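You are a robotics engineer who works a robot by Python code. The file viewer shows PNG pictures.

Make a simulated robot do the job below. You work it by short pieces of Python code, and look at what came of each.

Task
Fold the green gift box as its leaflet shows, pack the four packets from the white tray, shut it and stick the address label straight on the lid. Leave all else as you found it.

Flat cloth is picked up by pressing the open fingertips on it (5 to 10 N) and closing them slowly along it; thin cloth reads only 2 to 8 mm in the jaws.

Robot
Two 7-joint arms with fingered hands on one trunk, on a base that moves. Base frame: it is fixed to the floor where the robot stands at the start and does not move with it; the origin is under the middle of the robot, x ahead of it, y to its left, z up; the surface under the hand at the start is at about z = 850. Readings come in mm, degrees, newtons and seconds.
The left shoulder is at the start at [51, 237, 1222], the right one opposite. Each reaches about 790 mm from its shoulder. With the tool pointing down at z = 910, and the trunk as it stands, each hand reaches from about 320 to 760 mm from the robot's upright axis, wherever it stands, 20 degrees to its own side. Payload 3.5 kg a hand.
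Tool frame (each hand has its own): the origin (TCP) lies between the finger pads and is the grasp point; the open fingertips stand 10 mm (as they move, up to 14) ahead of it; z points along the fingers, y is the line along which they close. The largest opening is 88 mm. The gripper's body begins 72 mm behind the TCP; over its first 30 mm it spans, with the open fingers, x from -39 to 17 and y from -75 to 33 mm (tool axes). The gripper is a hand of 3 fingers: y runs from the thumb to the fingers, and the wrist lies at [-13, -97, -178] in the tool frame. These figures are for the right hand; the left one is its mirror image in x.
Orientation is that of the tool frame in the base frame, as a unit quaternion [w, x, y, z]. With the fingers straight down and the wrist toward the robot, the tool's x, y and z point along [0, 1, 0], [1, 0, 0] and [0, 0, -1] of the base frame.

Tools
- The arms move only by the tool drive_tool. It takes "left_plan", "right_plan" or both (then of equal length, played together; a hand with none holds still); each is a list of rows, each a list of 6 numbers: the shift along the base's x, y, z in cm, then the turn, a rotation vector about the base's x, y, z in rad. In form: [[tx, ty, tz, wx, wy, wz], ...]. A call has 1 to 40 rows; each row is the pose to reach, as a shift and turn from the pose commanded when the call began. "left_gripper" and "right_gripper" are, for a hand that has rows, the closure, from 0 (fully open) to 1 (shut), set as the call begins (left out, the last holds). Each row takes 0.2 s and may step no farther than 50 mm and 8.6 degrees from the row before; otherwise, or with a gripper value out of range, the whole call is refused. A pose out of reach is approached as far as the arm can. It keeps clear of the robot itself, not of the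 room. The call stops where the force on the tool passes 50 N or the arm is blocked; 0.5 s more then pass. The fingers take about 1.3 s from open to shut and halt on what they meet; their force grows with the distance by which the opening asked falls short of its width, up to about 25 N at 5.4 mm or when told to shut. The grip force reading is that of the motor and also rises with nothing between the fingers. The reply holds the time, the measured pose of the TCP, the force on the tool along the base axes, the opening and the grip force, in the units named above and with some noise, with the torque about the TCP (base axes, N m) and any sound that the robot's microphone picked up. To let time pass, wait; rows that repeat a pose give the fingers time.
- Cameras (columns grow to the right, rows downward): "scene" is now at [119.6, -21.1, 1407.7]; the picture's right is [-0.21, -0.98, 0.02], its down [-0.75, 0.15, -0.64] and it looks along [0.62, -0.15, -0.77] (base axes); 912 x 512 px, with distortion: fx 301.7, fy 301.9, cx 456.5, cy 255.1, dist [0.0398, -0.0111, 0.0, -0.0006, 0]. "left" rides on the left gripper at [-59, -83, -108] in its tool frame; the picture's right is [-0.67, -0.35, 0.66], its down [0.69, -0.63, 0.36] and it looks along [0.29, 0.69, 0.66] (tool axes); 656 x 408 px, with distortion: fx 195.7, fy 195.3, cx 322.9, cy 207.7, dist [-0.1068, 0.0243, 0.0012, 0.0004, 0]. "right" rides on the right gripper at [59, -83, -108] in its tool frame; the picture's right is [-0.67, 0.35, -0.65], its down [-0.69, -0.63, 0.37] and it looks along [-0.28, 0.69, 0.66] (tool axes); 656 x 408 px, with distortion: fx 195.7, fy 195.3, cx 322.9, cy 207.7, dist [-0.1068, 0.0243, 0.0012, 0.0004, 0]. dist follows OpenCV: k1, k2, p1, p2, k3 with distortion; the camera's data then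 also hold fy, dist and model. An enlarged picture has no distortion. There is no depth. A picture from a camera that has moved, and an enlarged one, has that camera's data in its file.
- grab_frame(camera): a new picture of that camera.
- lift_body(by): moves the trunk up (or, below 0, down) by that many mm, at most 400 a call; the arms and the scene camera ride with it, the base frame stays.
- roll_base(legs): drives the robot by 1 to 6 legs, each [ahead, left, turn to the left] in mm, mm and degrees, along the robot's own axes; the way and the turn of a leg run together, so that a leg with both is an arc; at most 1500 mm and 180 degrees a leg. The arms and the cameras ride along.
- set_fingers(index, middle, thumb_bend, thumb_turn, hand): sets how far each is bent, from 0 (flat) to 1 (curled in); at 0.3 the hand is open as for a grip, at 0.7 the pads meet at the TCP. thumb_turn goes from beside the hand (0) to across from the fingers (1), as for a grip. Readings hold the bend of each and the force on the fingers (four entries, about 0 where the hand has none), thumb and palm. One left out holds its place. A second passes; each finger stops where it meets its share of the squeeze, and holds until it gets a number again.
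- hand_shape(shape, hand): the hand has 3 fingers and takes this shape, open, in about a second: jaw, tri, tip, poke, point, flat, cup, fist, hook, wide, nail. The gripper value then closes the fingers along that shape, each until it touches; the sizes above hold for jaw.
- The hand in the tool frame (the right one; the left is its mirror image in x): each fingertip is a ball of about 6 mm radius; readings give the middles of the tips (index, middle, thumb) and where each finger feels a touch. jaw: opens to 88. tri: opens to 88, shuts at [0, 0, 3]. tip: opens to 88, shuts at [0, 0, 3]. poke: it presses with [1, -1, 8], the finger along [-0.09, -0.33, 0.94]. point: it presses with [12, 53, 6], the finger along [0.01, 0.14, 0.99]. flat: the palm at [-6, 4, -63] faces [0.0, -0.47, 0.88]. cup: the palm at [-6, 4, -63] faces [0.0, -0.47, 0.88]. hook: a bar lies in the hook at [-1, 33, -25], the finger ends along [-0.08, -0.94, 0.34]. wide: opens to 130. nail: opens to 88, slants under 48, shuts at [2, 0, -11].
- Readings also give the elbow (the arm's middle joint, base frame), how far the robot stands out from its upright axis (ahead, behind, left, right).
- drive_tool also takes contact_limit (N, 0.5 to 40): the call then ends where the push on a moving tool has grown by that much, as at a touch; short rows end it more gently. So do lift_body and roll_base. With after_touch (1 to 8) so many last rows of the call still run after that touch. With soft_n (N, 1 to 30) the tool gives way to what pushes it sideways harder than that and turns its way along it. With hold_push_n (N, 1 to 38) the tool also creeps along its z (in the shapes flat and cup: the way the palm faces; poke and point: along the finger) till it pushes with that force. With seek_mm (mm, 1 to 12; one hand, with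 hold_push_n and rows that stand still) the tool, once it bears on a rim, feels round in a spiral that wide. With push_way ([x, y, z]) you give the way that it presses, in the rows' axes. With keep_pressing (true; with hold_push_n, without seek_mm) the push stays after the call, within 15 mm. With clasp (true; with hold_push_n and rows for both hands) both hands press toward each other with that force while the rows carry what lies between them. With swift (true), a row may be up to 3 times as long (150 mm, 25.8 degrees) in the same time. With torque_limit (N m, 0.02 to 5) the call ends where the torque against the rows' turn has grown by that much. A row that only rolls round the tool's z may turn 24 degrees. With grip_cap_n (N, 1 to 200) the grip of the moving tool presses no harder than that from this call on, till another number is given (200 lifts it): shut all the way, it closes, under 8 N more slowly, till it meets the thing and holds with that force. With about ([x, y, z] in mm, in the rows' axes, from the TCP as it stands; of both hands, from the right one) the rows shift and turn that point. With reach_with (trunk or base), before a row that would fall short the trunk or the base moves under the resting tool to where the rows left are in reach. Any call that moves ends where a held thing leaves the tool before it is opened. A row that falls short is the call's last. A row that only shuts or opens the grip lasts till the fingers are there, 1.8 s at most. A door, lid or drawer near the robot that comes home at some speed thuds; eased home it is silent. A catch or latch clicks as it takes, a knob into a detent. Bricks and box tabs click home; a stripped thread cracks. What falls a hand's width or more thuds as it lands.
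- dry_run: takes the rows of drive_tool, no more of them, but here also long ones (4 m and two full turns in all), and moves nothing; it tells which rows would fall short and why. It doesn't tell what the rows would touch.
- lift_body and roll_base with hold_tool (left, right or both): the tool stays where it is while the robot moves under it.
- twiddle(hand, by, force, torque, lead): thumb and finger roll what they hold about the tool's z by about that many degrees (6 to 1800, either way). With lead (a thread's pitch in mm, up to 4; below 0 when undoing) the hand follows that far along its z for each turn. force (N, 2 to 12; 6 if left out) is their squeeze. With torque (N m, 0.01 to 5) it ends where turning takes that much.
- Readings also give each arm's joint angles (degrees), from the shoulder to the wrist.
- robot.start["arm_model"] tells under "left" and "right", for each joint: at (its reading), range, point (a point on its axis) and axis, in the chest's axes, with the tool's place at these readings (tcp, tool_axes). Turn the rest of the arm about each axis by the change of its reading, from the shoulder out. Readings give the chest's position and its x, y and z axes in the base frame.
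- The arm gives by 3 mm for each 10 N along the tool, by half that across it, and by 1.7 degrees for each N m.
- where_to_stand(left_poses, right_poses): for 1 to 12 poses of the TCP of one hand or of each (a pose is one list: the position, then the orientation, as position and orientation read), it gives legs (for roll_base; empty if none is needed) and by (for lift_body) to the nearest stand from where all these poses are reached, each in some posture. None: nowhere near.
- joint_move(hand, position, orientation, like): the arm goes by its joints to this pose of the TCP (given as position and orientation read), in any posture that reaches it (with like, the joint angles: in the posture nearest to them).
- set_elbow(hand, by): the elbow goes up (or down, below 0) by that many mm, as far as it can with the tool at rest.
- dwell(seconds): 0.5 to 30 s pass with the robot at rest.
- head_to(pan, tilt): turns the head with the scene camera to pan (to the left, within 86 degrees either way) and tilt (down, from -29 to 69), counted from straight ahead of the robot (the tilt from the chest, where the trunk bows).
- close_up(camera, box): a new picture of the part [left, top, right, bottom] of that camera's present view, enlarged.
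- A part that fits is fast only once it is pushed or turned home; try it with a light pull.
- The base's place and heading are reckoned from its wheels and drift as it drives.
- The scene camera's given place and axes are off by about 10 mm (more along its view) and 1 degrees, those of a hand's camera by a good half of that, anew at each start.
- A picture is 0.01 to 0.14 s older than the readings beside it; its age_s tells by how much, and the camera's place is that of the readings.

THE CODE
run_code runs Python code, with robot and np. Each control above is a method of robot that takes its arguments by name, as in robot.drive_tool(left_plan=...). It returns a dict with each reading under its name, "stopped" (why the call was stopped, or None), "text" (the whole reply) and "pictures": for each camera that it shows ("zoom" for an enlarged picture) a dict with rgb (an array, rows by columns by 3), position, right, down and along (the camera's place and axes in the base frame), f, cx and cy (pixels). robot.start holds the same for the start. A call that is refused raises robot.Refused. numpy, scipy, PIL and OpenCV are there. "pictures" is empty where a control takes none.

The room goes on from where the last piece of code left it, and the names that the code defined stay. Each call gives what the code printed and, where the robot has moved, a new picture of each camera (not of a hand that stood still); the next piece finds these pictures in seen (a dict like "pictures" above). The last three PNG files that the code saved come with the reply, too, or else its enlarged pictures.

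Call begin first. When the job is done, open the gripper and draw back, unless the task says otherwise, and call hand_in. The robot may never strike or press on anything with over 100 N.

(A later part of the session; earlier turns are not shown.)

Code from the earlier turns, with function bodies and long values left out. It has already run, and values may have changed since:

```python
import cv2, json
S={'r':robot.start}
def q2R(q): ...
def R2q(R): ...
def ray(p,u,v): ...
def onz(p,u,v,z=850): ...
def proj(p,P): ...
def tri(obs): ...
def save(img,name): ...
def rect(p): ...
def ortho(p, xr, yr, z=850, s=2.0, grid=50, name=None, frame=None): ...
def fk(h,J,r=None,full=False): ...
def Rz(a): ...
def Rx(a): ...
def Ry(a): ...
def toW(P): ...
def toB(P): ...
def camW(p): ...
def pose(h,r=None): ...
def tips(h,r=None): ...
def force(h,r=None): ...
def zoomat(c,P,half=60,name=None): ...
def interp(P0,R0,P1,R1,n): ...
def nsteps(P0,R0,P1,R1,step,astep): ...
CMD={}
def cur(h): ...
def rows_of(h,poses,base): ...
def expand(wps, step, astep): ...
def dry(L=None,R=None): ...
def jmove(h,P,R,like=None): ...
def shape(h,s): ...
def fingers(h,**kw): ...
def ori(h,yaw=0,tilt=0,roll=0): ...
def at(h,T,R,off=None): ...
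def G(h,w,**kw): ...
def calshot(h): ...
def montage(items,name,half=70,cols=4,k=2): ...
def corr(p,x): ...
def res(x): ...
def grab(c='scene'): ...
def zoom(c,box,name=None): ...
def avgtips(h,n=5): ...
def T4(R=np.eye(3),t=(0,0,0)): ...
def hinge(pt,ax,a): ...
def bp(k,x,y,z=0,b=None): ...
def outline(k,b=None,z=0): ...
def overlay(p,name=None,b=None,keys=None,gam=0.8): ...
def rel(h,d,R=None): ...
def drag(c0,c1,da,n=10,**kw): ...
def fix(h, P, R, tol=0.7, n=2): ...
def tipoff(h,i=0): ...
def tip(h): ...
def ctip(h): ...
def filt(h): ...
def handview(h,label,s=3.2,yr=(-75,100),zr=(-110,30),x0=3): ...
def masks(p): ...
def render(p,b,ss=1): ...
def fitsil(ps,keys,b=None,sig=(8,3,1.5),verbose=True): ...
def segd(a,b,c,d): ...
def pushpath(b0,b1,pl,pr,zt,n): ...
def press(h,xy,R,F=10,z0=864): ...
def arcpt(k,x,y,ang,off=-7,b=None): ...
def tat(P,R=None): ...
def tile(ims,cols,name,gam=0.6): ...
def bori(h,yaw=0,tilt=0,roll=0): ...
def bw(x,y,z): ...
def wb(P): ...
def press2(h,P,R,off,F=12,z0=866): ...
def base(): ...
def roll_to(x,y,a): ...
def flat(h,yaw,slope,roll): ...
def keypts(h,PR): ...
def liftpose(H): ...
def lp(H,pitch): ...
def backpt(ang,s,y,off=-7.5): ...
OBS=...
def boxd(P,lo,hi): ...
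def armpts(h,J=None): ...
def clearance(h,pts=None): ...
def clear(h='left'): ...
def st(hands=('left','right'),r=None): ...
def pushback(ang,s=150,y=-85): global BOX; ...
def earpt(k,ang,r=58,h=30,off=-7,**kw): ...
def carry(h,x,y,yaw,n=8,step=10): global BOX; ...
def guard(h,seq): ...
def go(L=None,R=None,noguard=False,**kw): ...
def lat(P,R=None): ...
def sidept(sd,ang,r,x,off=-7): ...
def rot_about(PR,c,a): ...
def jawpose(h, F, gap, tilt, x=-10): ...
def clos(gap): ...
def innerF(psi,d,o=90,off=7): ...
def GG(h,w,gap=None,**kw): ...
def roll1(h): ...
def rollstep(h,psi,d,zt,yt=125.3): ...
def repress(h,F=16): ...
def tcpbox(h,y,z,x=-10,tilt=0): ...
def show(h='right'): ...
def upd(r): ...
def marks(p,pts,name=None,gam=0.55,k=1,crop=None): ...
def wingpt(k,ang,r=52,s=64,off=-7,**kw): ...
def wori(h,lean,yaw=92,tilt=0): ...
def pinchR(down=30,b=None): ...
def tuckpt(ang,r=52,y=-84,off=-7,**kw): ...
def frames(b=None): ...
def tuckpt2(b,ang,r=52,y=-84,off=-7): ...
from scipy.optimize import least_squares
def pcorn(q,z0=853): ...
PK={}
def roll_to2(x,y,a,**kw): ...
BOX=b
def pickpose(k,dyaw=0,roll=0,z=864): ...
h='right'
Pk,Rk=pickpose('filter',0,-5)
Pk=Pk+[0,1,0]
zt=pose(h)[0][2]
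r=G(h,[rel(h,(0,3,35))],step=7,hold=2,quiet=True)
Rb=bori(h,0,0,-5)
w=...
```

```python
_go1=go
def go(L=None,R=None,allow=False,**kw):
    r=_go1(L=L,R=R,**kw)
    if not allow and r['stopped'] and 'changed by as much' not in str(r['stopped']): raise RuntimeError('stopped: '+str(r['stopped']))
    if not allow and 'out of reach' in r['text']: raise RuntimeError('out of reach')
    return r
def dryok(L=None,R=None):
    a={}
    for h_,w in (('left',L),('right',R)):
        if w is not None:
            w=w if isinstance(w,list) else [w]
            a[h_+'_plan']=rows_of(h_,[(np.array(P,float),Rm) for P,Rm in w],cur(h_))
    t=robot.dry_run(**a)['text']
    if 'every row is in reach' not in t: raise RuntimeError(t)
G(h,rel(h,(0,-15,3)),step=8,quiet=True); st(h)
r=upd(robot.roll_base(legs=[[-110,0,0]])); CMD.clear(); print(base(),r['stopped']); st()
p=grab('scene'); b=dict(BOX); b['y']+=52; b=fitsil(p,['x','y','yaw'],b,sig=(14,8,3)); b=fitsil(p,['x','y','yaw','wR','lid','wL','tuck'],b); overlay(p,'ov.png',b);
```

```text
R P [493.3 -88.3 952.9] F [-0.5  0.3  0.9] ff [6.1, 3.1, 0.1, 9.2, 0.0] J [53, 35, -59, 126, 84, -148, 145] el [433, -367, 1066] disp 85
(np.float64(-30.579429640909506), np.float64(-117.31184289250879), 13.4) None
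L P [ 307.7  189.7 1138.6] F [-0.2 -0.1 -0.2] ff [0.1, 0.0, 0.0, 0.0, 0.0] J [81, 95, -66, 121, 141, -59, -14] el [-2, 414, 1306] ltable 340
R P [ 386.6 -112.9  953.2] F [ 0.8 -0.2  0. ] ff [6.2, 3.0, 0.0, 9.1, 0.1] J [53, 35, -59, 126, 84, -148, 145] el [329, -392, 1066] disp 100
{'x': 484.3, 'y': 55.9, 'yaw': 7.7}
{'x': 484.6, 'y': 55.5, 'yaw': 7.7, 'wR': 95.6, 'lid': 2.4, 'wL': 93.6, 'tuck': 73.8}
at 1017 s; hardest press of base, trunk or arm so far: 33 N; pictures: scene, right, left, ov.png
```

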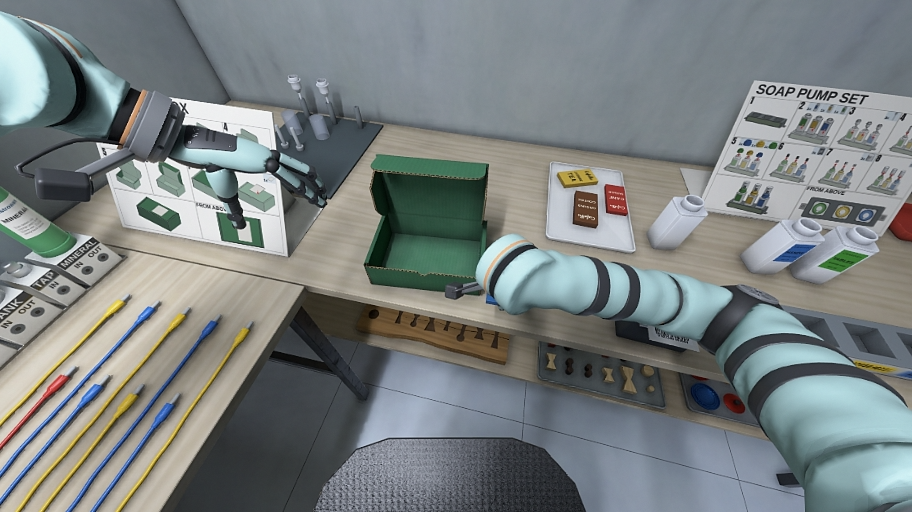

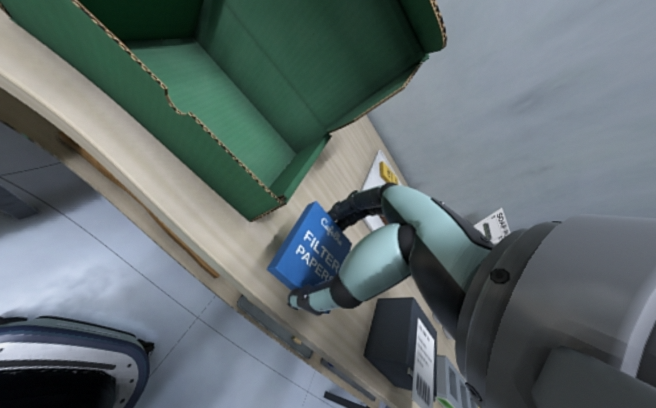

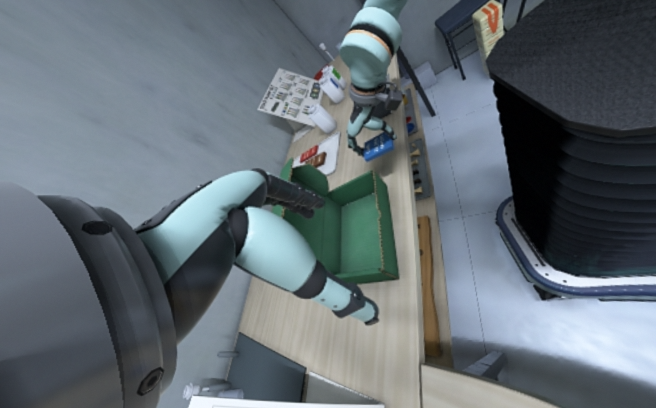

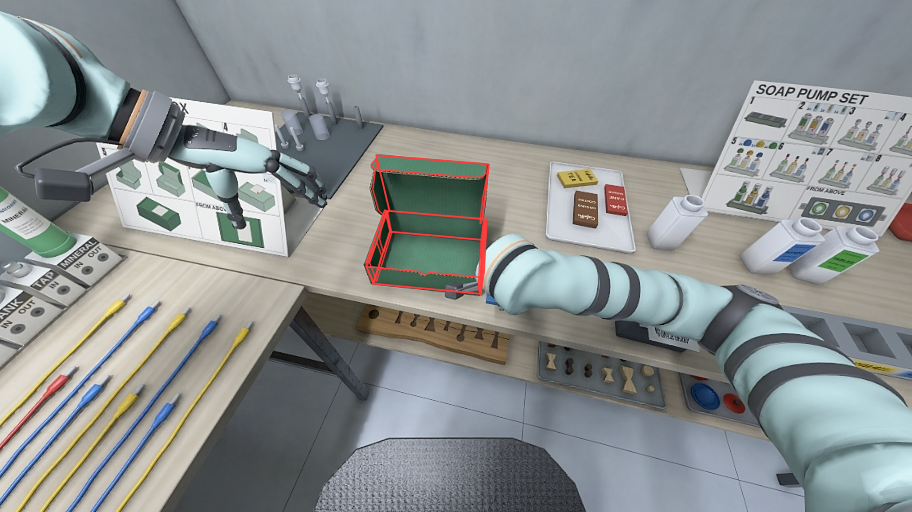

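```python
BOX=b
Rb=bori(h,0,0,-5)
w=[(bw(-70,-120,112),Rb),(bw(-50,-62,110),Rb),(bw(2,-62,100),Rb),(bw(2,-62,32),Rb)]
dryok(R=w+[(bw(2,-62,12),Rb)])
G(h,w[:2],step=20,quiet=True); st(h)
G(h,w[2:3],step=15,quiet=True); st(h)
G(h,w[3:],step=12,quiet=True); st(h); print(wb(tips(h)))
```

```text
R P [441.6 -12.  958.1] F [ 0.1  0.1 -0.7] ff [6.1, 3.0, 0.1, 9.0, 0.1] J [62, 20, -57, 100, 71, -130, 123] el [340, -305, 1081] disp 113
R P [496.4  -4.7 948.1] F [0.9 0.1 0.2] ff [6.1, 3.0, 0.1, 9.2, 0.0] J [65, 20, -57, 88, 63, -115, 109] el [346, -296, 1097] disp 125
R P [493.   -4.8 881.6] F [-0.3 -1.1 -0.1] ff [6.2, 3.0, 0.1, 9.1, 0.1] J [60, 18, -62, 82, 53, -104, 106] el [332, -295, 1068] disp 106
[[ 52.  -58.8  31.8]
 [ 41.2 -56.7  24.2]
 [-30.  -64.9  30. ]]
at 1022 s; hardest press of base, trunk or arm so far: 33 N; pictures: scene, right
```

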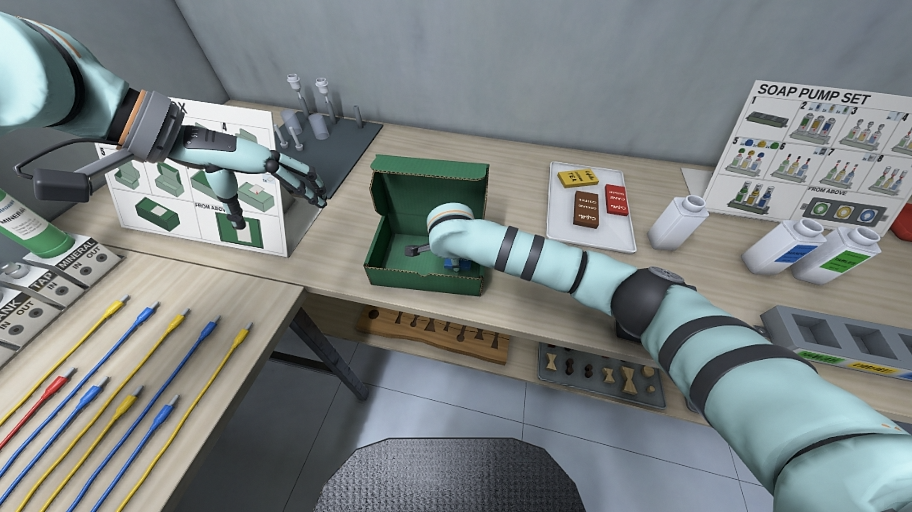

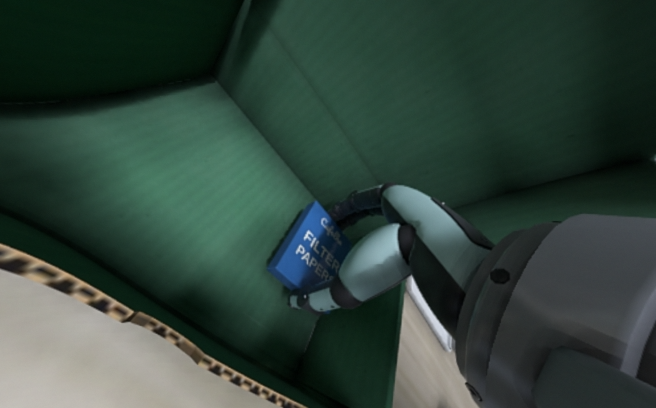

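```python
def wbs(Ps): return np.round([wb(x) for x in Ps],1)
r=G(h,[(bw(2,-62,8),Rb)],step=4,contact_limit=2.5,quiet=True); print(wb(pose(h)[0]),r['stopped'] is not None); print(wbs(tips(h)))
G(h,[rel(h,(0,0,0.8))],quiet=True)
r=GG(h,[cur(h)],gap=94,hold=5,quiet=True); st(h); print(r['right_grip_width'])
G(h,[(bw(2,-62,45),Rb),(bw(2,-62,100),Rb)],step=12,quiet=True)
G(h,[(bw(-55,-62,112),Rb),(bw(-70,-190,130),Rb)],step=20,quiet=True); st(h)
zoomat('scene',bw(0,0,40),60,'z.png');
```

```text
>> stopped in row 7 (right hand): the force on the tool changed by as much as was asked; the commanded pose now lies on the row's line, as far along as the tool got
R P [494.6  -3.6 862.8] F [-0.2  0.   0.6] ff [6.0, 3.2, 0.0, 9.1, 0.1] J [60, 17, -63, 79, 51, -101, 105] el [326, -293, 1061] disp 103
   ["stopped in row 7 (right hand): the force on the tool changed by as much as was asked; the commanded pose now lies on the row's line, as far along as the tool got"]
[  2.  -59.9  12.8] True
[[ 40.4 -55.4   8.9]
 [ 40.5 -68.9   9.4]
 [-36.7 -59.4  11.1]]
R P [494.5  -3.6 862.7] F [-0.   0.   0.1] ff [0.0, 0.1, 0.0, 0.1, 0.0] J [60, 17, -63, 79, 51, -101, 105] el [326, -293, 1061] disp 103
80.9
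R P [ 442.  -139.3  982.7] F [0.4 1.2 0.4] ff [0.0, 0.0, 0.1, 0.0, 0.1] J [51, 41, -47, 122, 78, -133, 119] el [325, -424, 1078] disp 110
at 1031 s; hardest press of base, trunk or arm so far: 33 N; pictures: scene, right, z.png
```

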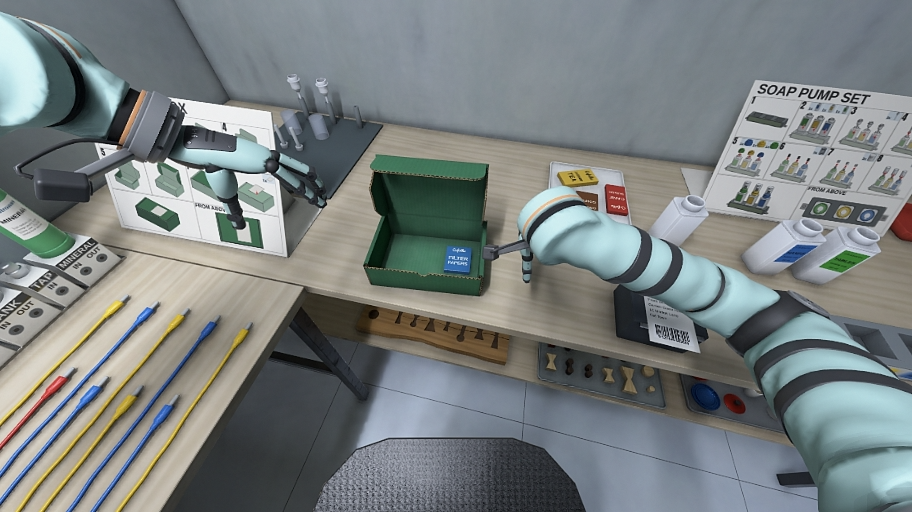

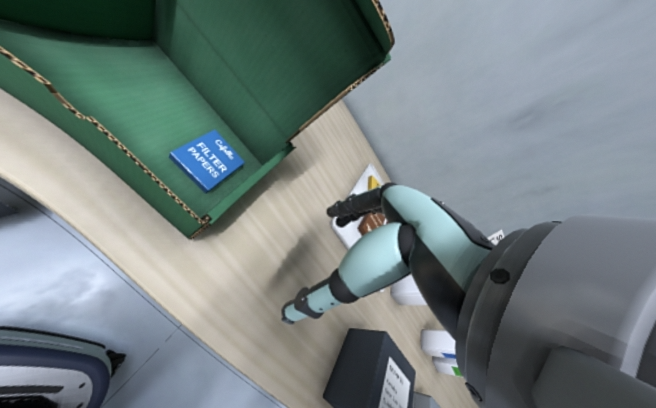

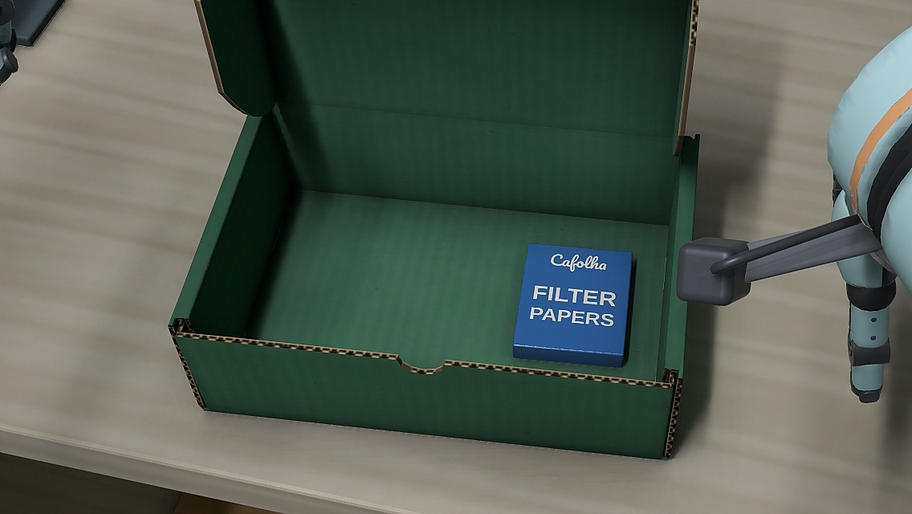

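```python
Pk,Rk=pickpose('coffee',90,-5)
w=[(np.array([480,-200,1010.]),ori(h,20,0,-5)),(np.array([570,-300,1010.]),Rk)]
dryok(R=w); GG(h,w,gap=84,quiet=True); st(h)
r=upd(robot.roll_base(legs=[[110,0,0]])); CMD.clear(); print(base(),r['stopped']); st()
p=grab('scene'); BOX=fitsil(p,['x','y','yaw'],dict(BOX))
def hsvmask(p,k):
    hsv=cv2.cvtColor(p['rgb'],cv2.COLOR_RGB2HSV).astype(int); H_,S_,V_=hsv[...,0],hsv[...,1],hsv[...,2]
    return {'tea':(H_>18)&(H_<33)&(S_>140),'sugar':((H_<6)|(H_>172))&(S_>130),'coffee':(H_>6)&(H_<18)&(S_>105)&(V_<130),'filter':(H_>98)&(H_<118)&(S_>110)}[k]
def drawpk(p,name,keys=None):
    im=p['rgb'].copy()
    for k in keys or PK:
        c=proj(p,pcorn(PK[k],854)); cv2.polylines(im,[np.round(c[[0,1,2,3]]*8).astype(np.int32)],True,(0,255,0),1,cv2.LINE_AA,3)
    save(im,name)
zc2=zoomat('scene',np.array([780,-315,865.]),52); drawpk(zc2,'z.png')
```

```text
R P [ 570.9 -302.3 1008.8] F [ 0.2 -0.   0.3] ff [0.1, 0.0, 0.0, 0.0, 0.0] J [46, 55, -19, 77, 123, -101, -28] el [307, -504, 1118] disp 153
(np.float64(81.37694833740798), np.float64(-91.97196463755046), 13.6) None
L P [ 415.5  213.7 1138.4] F [-1.4 -0.1  0.3] ff [0.0, 0.0, 0.0, 0.1, 0.0] J [81, 95, -66, 122, 141, -59, -14] el [99, 442, 1306] leaflet 274
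R P [ 678.3 -276.1 1008.5] F [-0.4  0.6 -0.2] ff [0.0, 0.1, 0.0, 0.1, 0.1] J [46, 56, -19, 77, 123, -101, -28] el [410, -481, 1122] disp 136
{'x': 483.9, 'y': 56.4, 'yaw': 7.5}
at 1036 s; hardest press of base, trunk or arm so far: 33 N; pictures: scene, right, left, z.png
```

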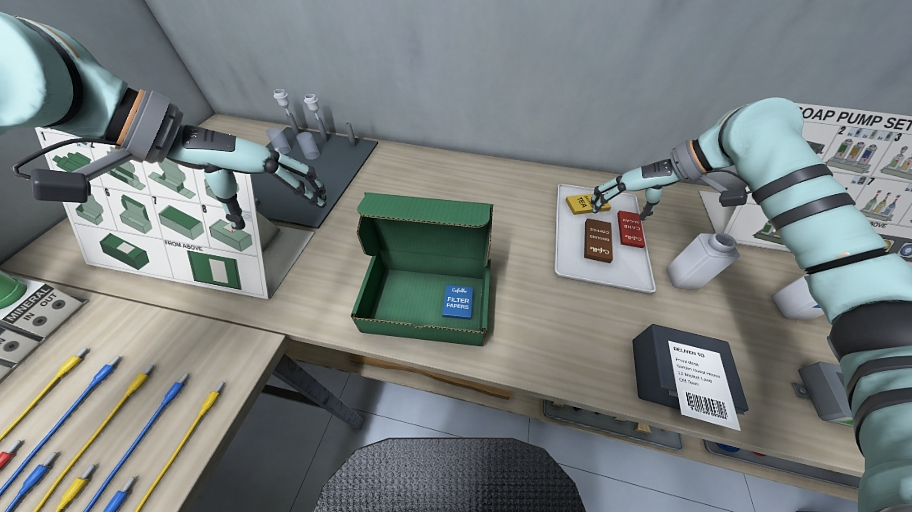

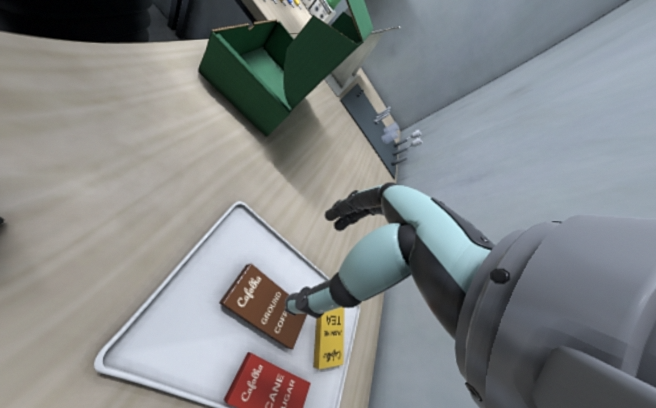

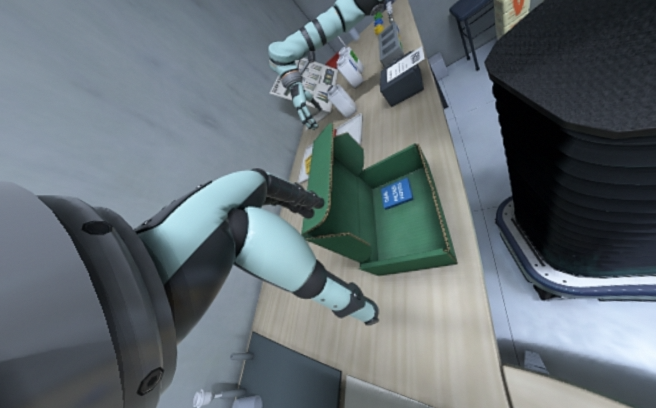

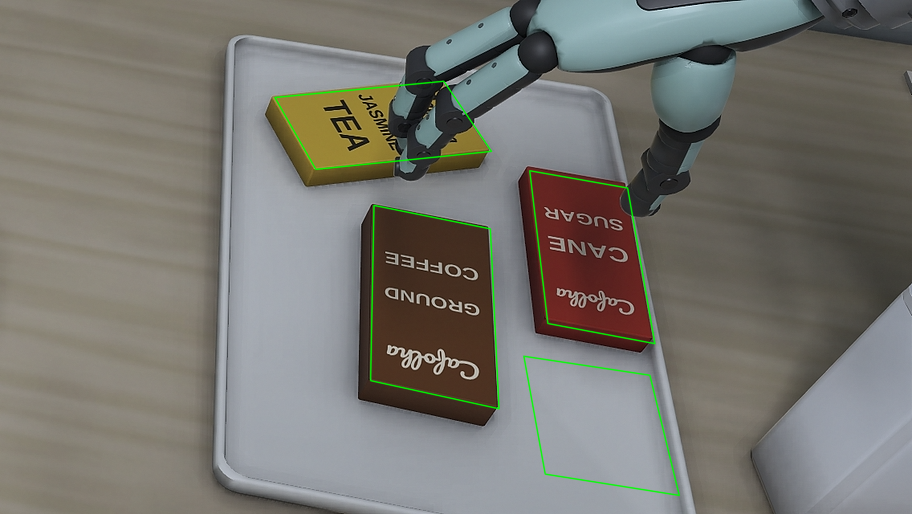

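```python
Pk,Rk=pickpose('coffee',90,-6); Pk=Pk+[-1,0.5,0]
dryok(R=[(Pk+[0,0,80],Rk),(Pk,Rk)])
G(h,[(Pk+[0,0,80],Rk)],quiet=True); st(h)
G(h,[(Pk+[0,0,45],Rk)],step=15,quiet=True); st(h)
if clearance(h)['bottle']>45: G(h,[(Pk+[0,0,22],Rk)],step=10,hold=2,quiet=True); st(h)
print(np.round(tips(h),1), S['r']['right_grip_width'], clearance(h), np.round(armpts(h)))
```

```text
R P [ 740.7 -296.3  945.6] F [-0.8 -0.9 -0.9] ff [0.0, 0.0, 0.1, 0.0, 0.0] J [55, 45, -19, 46, 115, -99, -50] el [442, -418, 1117] bottle 91
R P [ 742.3 -294.7  909.9] F [ 0.1 -0.1  0.1] ff [0.0, 0.1, 0.0, 0.1, 0.1] J [54, 42, -19, 41, 112, -96, -57] el [443, -409, 1106] bottle 64
R P [ 741.9 -296.5  885.8] F [-0.3 -0.2 -0. ] ff [0.0, 0.1, 0.0, 0.0, 0.0] J [55, 40, -19, 35, 111, -94, -62] el [444, -398, 1105] bottle 46
[[ 739.  -254.3  882.1]
 [ 753.  -254.7  883.3]
 [ 740.6 -339.6  883.7]] 70.8 {'disp': 111.6843992159741, 'bottle': 45.51999057448183, 'table': 166.1587279936134, 'ltable': 652.3985981578423, 'tray': 136.1587279936134, 'leaflet': 722.4752071482063} [[ 148. -253. 1214.]
 [ 179. -312. 1221.]
 [ 254. -343. 1181.]
 [ 444. -398. 1102.]
 [ 536. -410. 1077.]
 [ 729. -393. 1066.]
 [ 735. -361. 1022.]]
at 1040 s; hardest press of base, trunk or arm so far: 33 N; pictures: scene, right
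```

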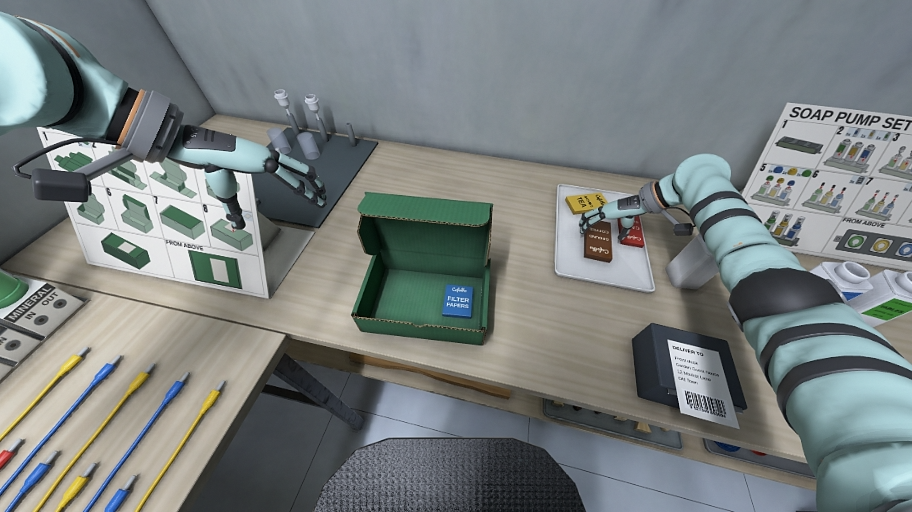

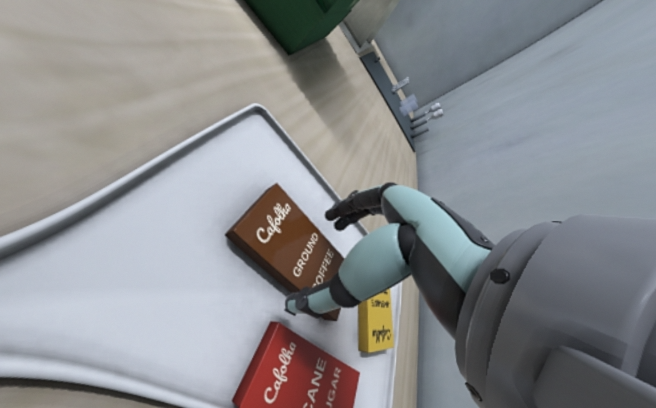

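```python
r=G(h,[(Pk+[0,0.5,0.8],Rk)],step=4,contact_limit=2.5,quiet=True); st(h); print(r['stopped'],np.round(tips(h),1))
r=G(h,[cur(h)],rg=1.0,grip_cap_n=12,hold=5,quiet=True); st(h); print(r['right_grip_width'],np.round(tips(h),1)); ZG=pose(h)[0][2]-854
r=G(h,[rel(h,(0,2,40))],step=7,hold=2,quiet=True); st(h); print(r['right_grip_width'])
zoomat('right',pose(h)[0],110,'z2.png');
```

```text
R P [ 742.3 -294.9  864.9] F [ 0.2 -0.4 -0.1] ff [0.0, 0.1, 0.1, 0.1, 0.0] J [56, 38, -18, 29, 109, -91, -67] el [451, -385, 1103] bottle 31
None [[ 739.4 -252.7  861.2]
 [ 753.4 -253.1  862.4]
 [ 741.  -338.   862.8]]
R P [ 742.3 -294.9  864.9] F [-0.2  0.1  0.3] ff [9.2, 3.8, 0.1, 11.9, 0.0] J [56, 38, -18, 29, 109, -91, -67] el [451, -385, 1103] bottle 32
53.3 [[ 738.3 -263.1  860.1]
 [ 753.1 -262.   862.1]
 [ 741.2 -328.1  862.1]]
R P [ 740.  -292.4  904.7] F [-0.2  0.  -0.9] ff [8.3, 3.7, 0.0, 12.1, 0.0] J [53, 42, -18, 42, 111, -95, -57] el [439, -407, 1104] bottle 60
53.2
at 1047 s; hardest press of base, trunk or arm so far: 33 N; pictures: scene, right, z2.png
```

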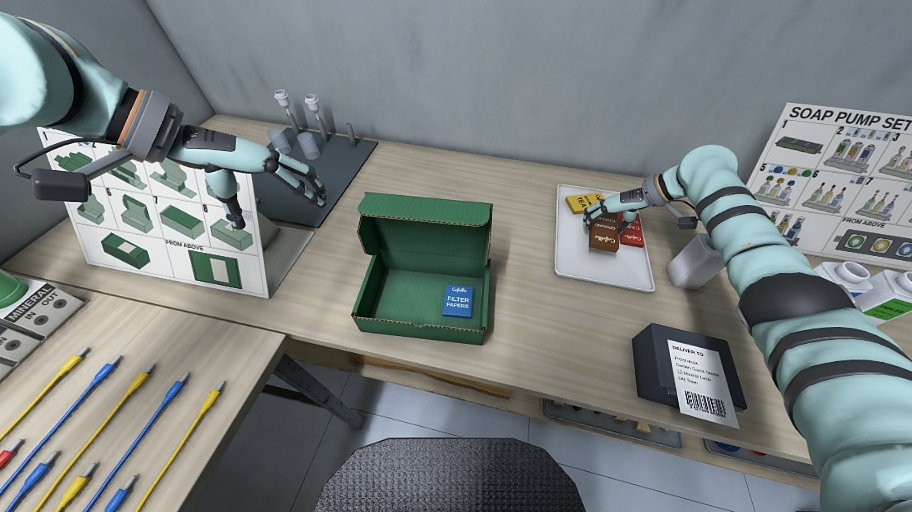

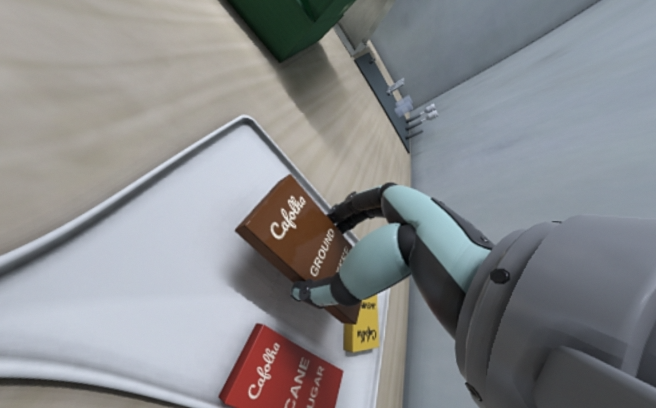

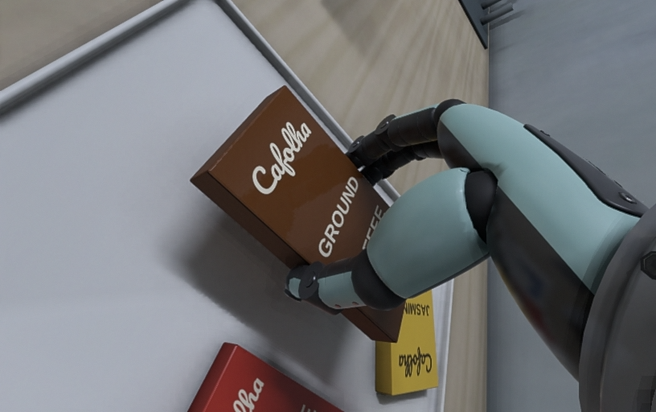

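```python
G(h,[rel(h,(-10,5,50)),(np.array([680,-270,1010.]),Rk)],step=20,quiet=True); st(h)
r=upd(robot.roll_base(legs=[[-110,0,0]])); CMD.clear(); print(base(),r['stopped']); st(h)
p=grab('scene'); BOX=fitsil(p,['x','y','yaw'],dict(BOX))
Rb=bori(h,0,0,-6)
w=[(np.array([480,-200,1000.]),ori(h,20,0,-6)),(bw(-62,-170,120),Rb),(bw(-50,34,110),Rb),(bw(2,34,102),Rb),(bw(2,34,35),Rb)]
dryok(R=w+[(bw(2,34,12),Rb)]); print([keypts(h,x) for x in w[2:]],keypts('left',cur('left')))
G(h,w[:2],step=20,astep=5,quiet=True); st(h)
G(h,w[2:3],step=20,quiet=True); st(h)
G(h,w[3:4],step=15,quiet=True); st(h)
```

```text
R P [ 679.8 -269.9 1006.9] F [-0.5  0.2 -0.5] ff [8.3, 3.8, 0.1, 12.1, 0.0] J [46, 54, -18, 79, 120, -100, -28] el [412, -477, 1116] disp 129
(np.float64(-31.109079564800588), np.float64(-116.1079031273535), 13.6) None
R P [ 567.1 -297.1 1008.8] F [-0.5  0.4 -1.6] ff [8.3, 3.8, 0.0, 12.1, 0.0] J [46, 54, -18, 78, 120, -100, -28] el [300, -503, 1113] disp 150
{'x': 483.8, 'y': 56.7, 'yaw': 8.2}
[{'wrist': [333, 75, 1138], 'flange': [375, 74, 1073], 'cam': [337, 141, 1061]}, {'wrist': [384, 82, 1130], 'flange': [427, 82, 1065], 'cam': [389, 148, 1053]}, {'wrist': [384, 82, 1063], 'flange': [427, 82, 998], 'cam': [389, 148, 986]}] {'wrist': [250, 286, 1308], 'flange': [277, 247, 1246], 'cam': [202, 229, 1239]}
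R P [ 445.7 -119.7  970.6] F [-0.2 -0.1 -1.2] ff [8.4, 3.3, 0.1, 11.9, 0.0] J [51, 35, -48, 117, 73, -133, 116] el [320, -405, 1064] disp 99
R P [427.6  83.5 959.9] F [-0.  -0.2 -0.4] ff [7.7, 3.7, 0.1, 11.5, 0.0] J [68, 2, -56, 78, 63, -126, 117] el [311, -208, 1093] disp 173
R P [481.6  90.5 953.1] F [-0.7 -0.3 -0.1] ff [7.9, 3.7, 0.0, 11.5, 0.0] J [74, 3, -58, 64, 59, -110, 105] el [320, -201, 1116] disp 195
at 1060 s; hardest press of base, trunk or arm so far: 33 N; pictures: scene, right, left
```

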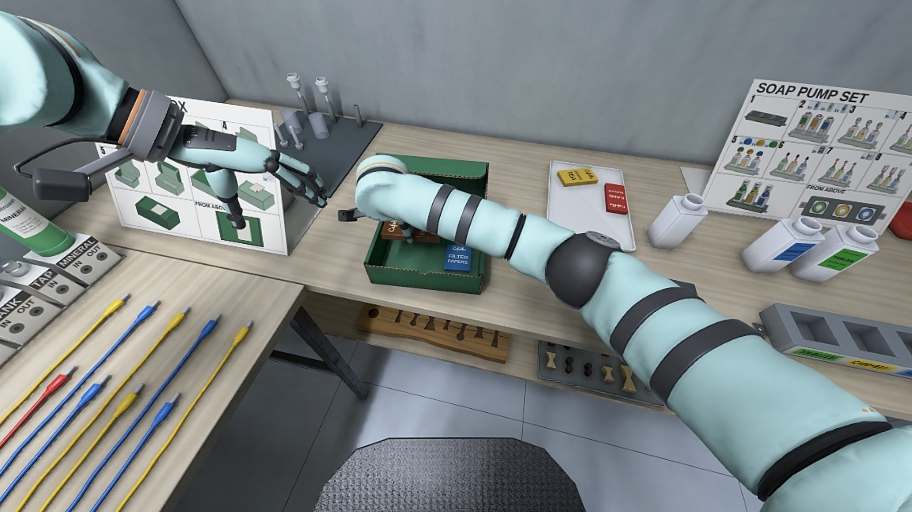

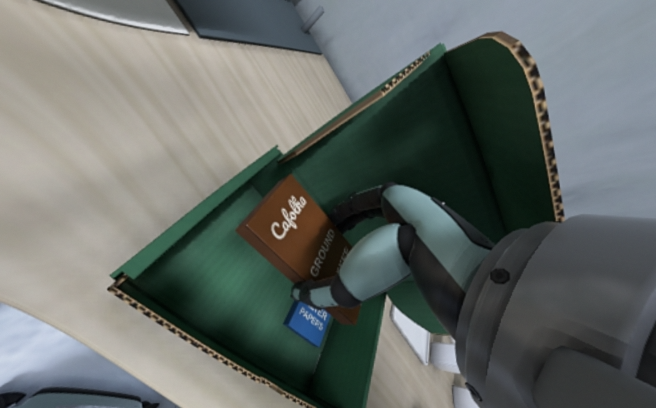

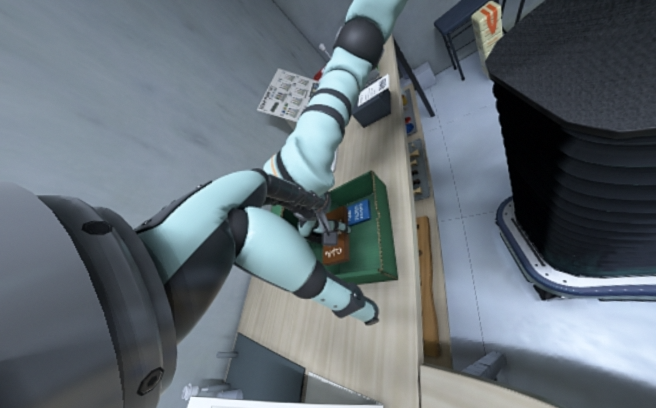

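```python
G(h,[(bw(2,34,35),Rb)],step=12,quiet=True); st(h); zoomat('right',pose(h)[0],150,'z2.png')
r=G(h,[(bw(2,34,8),Rb)],step=4,contact_limit=2.5,quiet=True); print(wb(pose(h)[0]),r['stopped'] is not None); print(wbs(tips(h)))
assert wb(pose(h)[0])[2]<16.5
G(h,[rel(h,(0,0,0.8))],quiet=True)
r=GG(h,[cur(h)],gap=84,hold=5,quiet=True); st(h); print(r['right_grip_width'])
G(h,[(bw(2,34,45),Rb),(bw(2,30,100),Rb)],step=12,quiet=True)
G(h,[(bw(-30,0,108),Rb),(bw(-55,-62,112),Rb),(bw(-70,-190,130),Rb)],step=20,quiet=True); st(h)
zoomat('scene',bw(0,0,40),60,'z.png');
```

```text
R P [480.1  90.2 885.5] F [ 0.1 -0.4 -1.2] ff [7.8, 3.7, 0.0, 11.5, 0.0] J [70, 0, -63, 57, 51, -98, 103] el [302, -197, 1096] table 165
  >> stopped in row 7 (right hand): the force on the tool changed by as much as was asked; the commanded pose now lies on the row's line, as far along as the tool got
R P [481.5  89.6 863.4] F [-0.9  0.7 -0.1] ff [8.2, 3.8, 0.1, 11.6, 0.0] J [69, -2, -65, 53, 48, -93, 101] el [297, -189, 1089] table 143
   ["stopped in row 7 (right hand): the force on the tool changed by as much as was asked; the commanded pose now lies on the row's line, as far along as the tool got"]
[ 2.4 32.9 13.4] True
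[[ 34.1  37.4  10.1]
 [ 34.5  23.7  11.8]
 [-31.1  32.3  11.4]]
R P [480.8  90.6 863.2] F [-0.3  0.  -0.1] ff [0.0, 0.0, 0.0, 0.1, 0.1] J [69, -2, -65, 53, 49, -93, 101] el [296, -192, 1089] table 143
72.5
R P [ 441.2 -140.7  979. ] F [-0.6  0.8  0.4] ff [0.0, 0.0, 0.0, 0.0, 0.1] J [48, 37, -43, 121, 75, -137, 116] el [311, -419, 1057] disp 97
at 1072 s; hardest press of base, trunk or arm so far: 33 N; pictures: scene, right, z2.png, z.png
```

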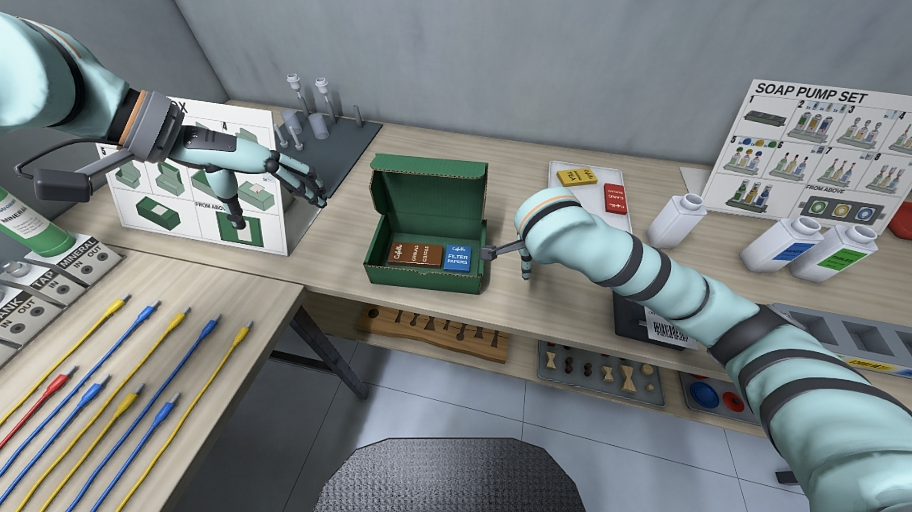

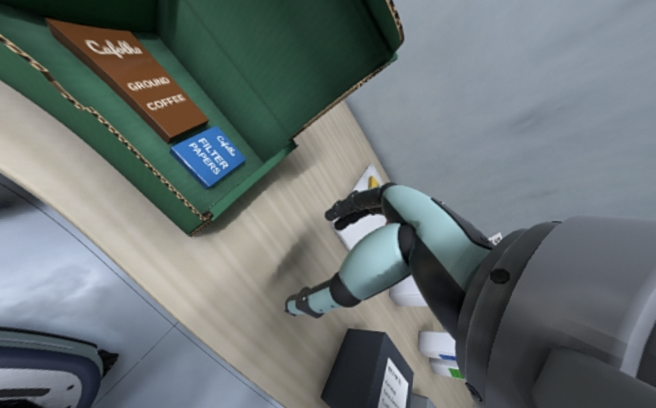

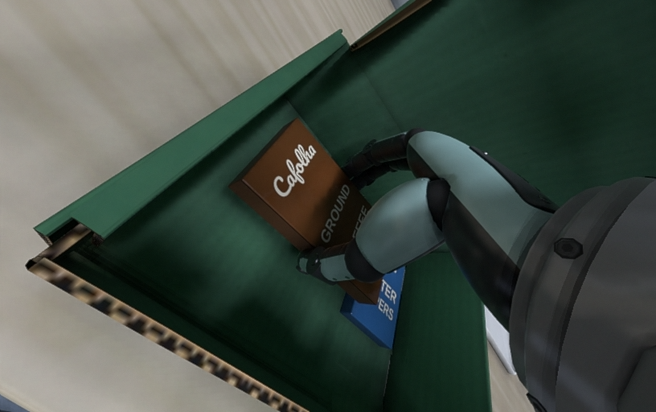

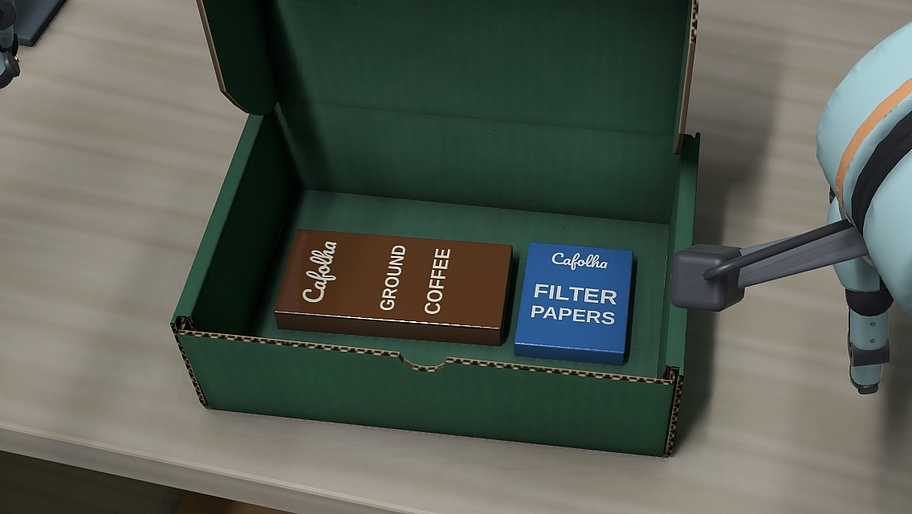

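```python
G('left',[rel('left',(0,40,20))],quiet=True); st('left')
w=[(np.array([520,-230,1010.]),ori(h,5,0,-5)),(np.array([640,-340,1010.]),ori(h,0,0,-6))]
dryok(R=w); G(h,w,quiet=True); st(h)
shape(h,'wide')
for g in (0.0,0.08,0.16):
    r=G(h,[cur(h)],rg=g,hold=4,quiet=True); print(g,r['right_grip_width'],r['right_fingertips'],r['right_bend'])
r=G(h,[cur(h)],rg=0.04,hold=4,quiet=True); print(r['right_grip_width'],r['right_fingertips'])
r=upd(robot.roll_base(legs=[[110,0,0]])); CMD.clear(); print(base(),r['stopped']); st()
zc2=zoomat('scene',np.array([780,-315,865.]),52); drawpk(zc2,'z.png',['sugar','tea'])
```

```text
L P [ 307.   226.8 1158. ] F [-0.6 -0.8 -0.2] ff [0.0, 0.0, 0.0, 0.0, 0.1] J [80, 98, -64, 115, 150, -66, -20] el [-24, 412, 1312] ltable 341
R P [ 639.7 -339.  1011.2] F [0.2 0.4 0. ] ff [0.0, 0.0, 0.0, 0.0, 0.0] J [49, 53, -25, 85, 67, -97, 64] el [309, -491, 1120] disp 150
right wide [[4.8, 68.5, -11.7], [-8.4, 67.5, -8.6], [-1.0, -70.7, -11.9]] [0.14, 0.17, 0.0, 1.0]
0.0 129.7 [[4.7, 70.9, -11.7], [-9.2, 70.8, -10.7], [0.3, -71.2, -13.2]] [0.13, 0.15, 0.0, 1.0]
0.08 119.8 [[5.4, 65.4, -8.2], [-9.4, 65.5, -6.8], [-0.4, -66.7, -8.9]] [0.18, 0.19, 0.0, 1.0]
0.16 109.1 [[4.9, 60.2, -4.2], [-8.3, 60.7, -3.3], [0.2, -61.0, -5.4]] [0.23, 0.23, 0.0, 1.0]
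123.8 [[5.3, 67.9, -9.7], [-8.7, 68.0, -9.3], [-0.2, -69.0, -9.7]]
(np.float64(78.51706459673706), np.float64(-92.11710246806406), 13.4) None
L P [ 414.1  252.1 1158.3] F [ 0.3 -0.4 -0.1] ff [0.0, 0.1, 0.0, 0.0, 0.0] J [80, 98, -64, 116, 150, -66, -20] el [88, 439, 1310] leaflet 280
R P [ 749.9 -311.6 1009.4] F [-0.   0.5 -0.4] ff [0.0, 0.0, 0.0, 0.1, 0.1] J [49, 53, -24, 85, 67, -97, 65] el [418, -464, 1115] disp 132
at 1085 s; hardest press of base, trunk or arm so far: 33 N; pictures: scene, right, left, z.png
```

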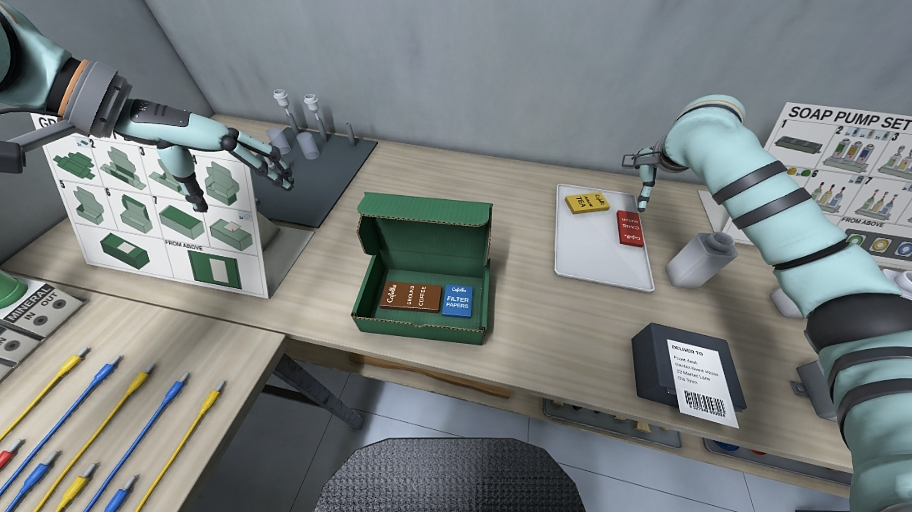

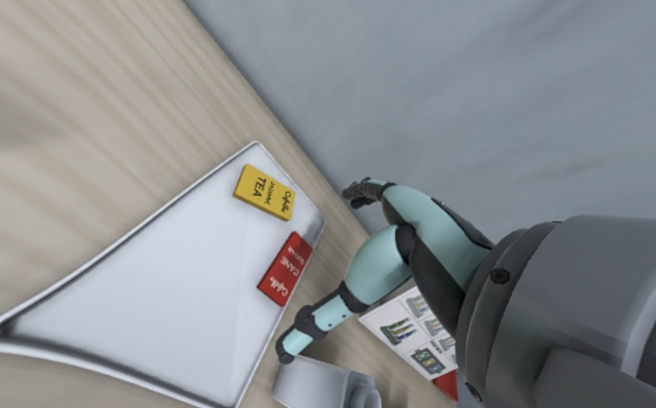

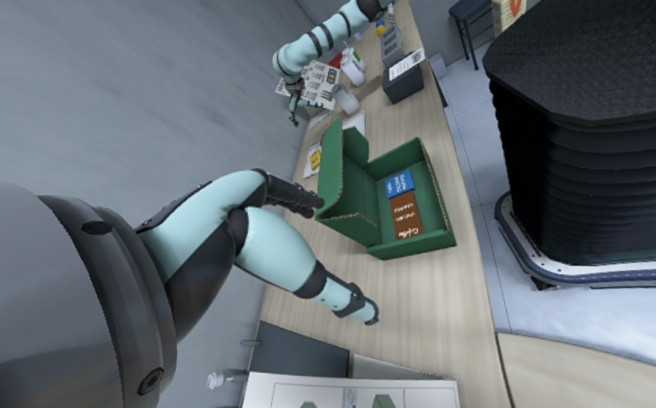

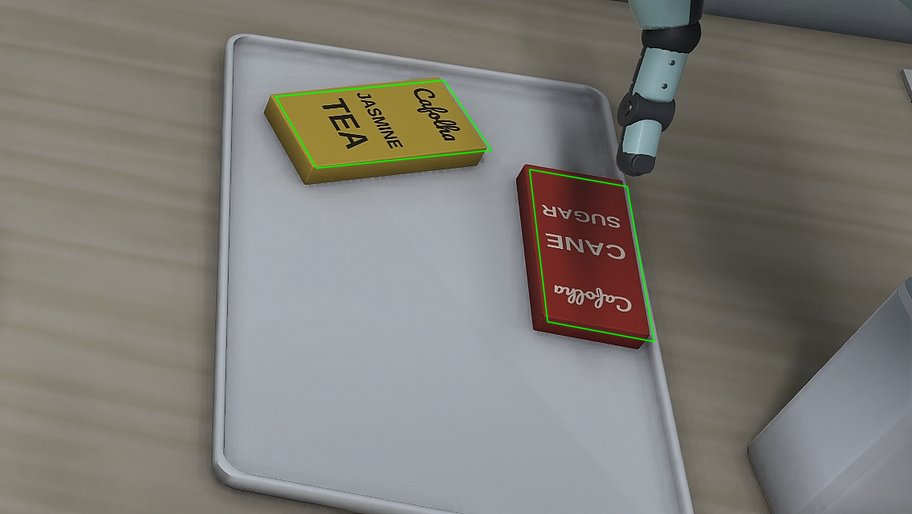

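```python
uv=np.array([(526,165),(623,181),(650,337),(545,317),(516,180),(533,330),(639,349)],float)
s=least_squares(lambda q:(proj(zc2,pcorn(q,854))-uv).ravel(),PK['sugar']); print(np.round(s.x,1)); PK['sugar']=s.x
Pk,Rk=pickpose('sugar',0,-6,z=857); Pk=Pk+[0,1.5,0]
dryok(R=[(Pk+[0,0,80],Rk),(Pk,Rk)])
G(h,[(Pk+[0,0,80],Rk)],quiet=True); st(h)
G(h,[(Pk+[0,0,45],Rk)],step=15,quiet=True); st(h)
if clearance(h)['bottle']>50: G(h,[(Pk+[0,0,18],Rk)],step=10,hold=2,quiet=True); st(h)
print(np.round(tips(h),1), S['r']['right_grip_width'], np.round(armpts(h)))
zoomat('right',Pk,130,'z2.png');
```

```text
[ 804.1 -376.    -0.3  109.9   49.5   10.8]
R P [ 802.8 -371.8  937.9] F [-0.1 -0.4 -0.4] ff [0.0, 0.0, 0.0, 0.1, 0.0] J [50, 49, -26, 60, 59, -74, 43] el [426, -442, 1107] bottle 91
R P [ 804.6 -374.9  904.1] F [-0.  -0.2  0.7] ff [0.0, 0.0, 0.1, 0.0, 0.1] J [49, 46, -27, 55, 56, -68, 40] el [427, -433, 1098] bottle 67
R P [ 805.1 -373.9  874. ] F [-0.3 -0.5  0.4] ff [0.0, 0.0, 0.0, 0.0, 0.1] J [48, 44, -28, 51, 53, -62, 38] el [424, -428, 1086] bottle 48
[[ 873.  -367.9  883.3]
 [ 873.  -381.9  884.3]
 [ 736.1 -372.7  883.5]] 123.8 [[ 147. -252. 1216.]
 [ 177. -312. 1222.]
 [ 246. -352. 1178.]
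 [ 424. -424. 1087.]
 [ 517. -421. 1066.]
 [ 703. -367. 1056.]
 [ 737. -372. 1012.]]
at 1089 s; hardest press of base, trunk or arm so far: 33 N; pictures: scene, right, z2.png
```

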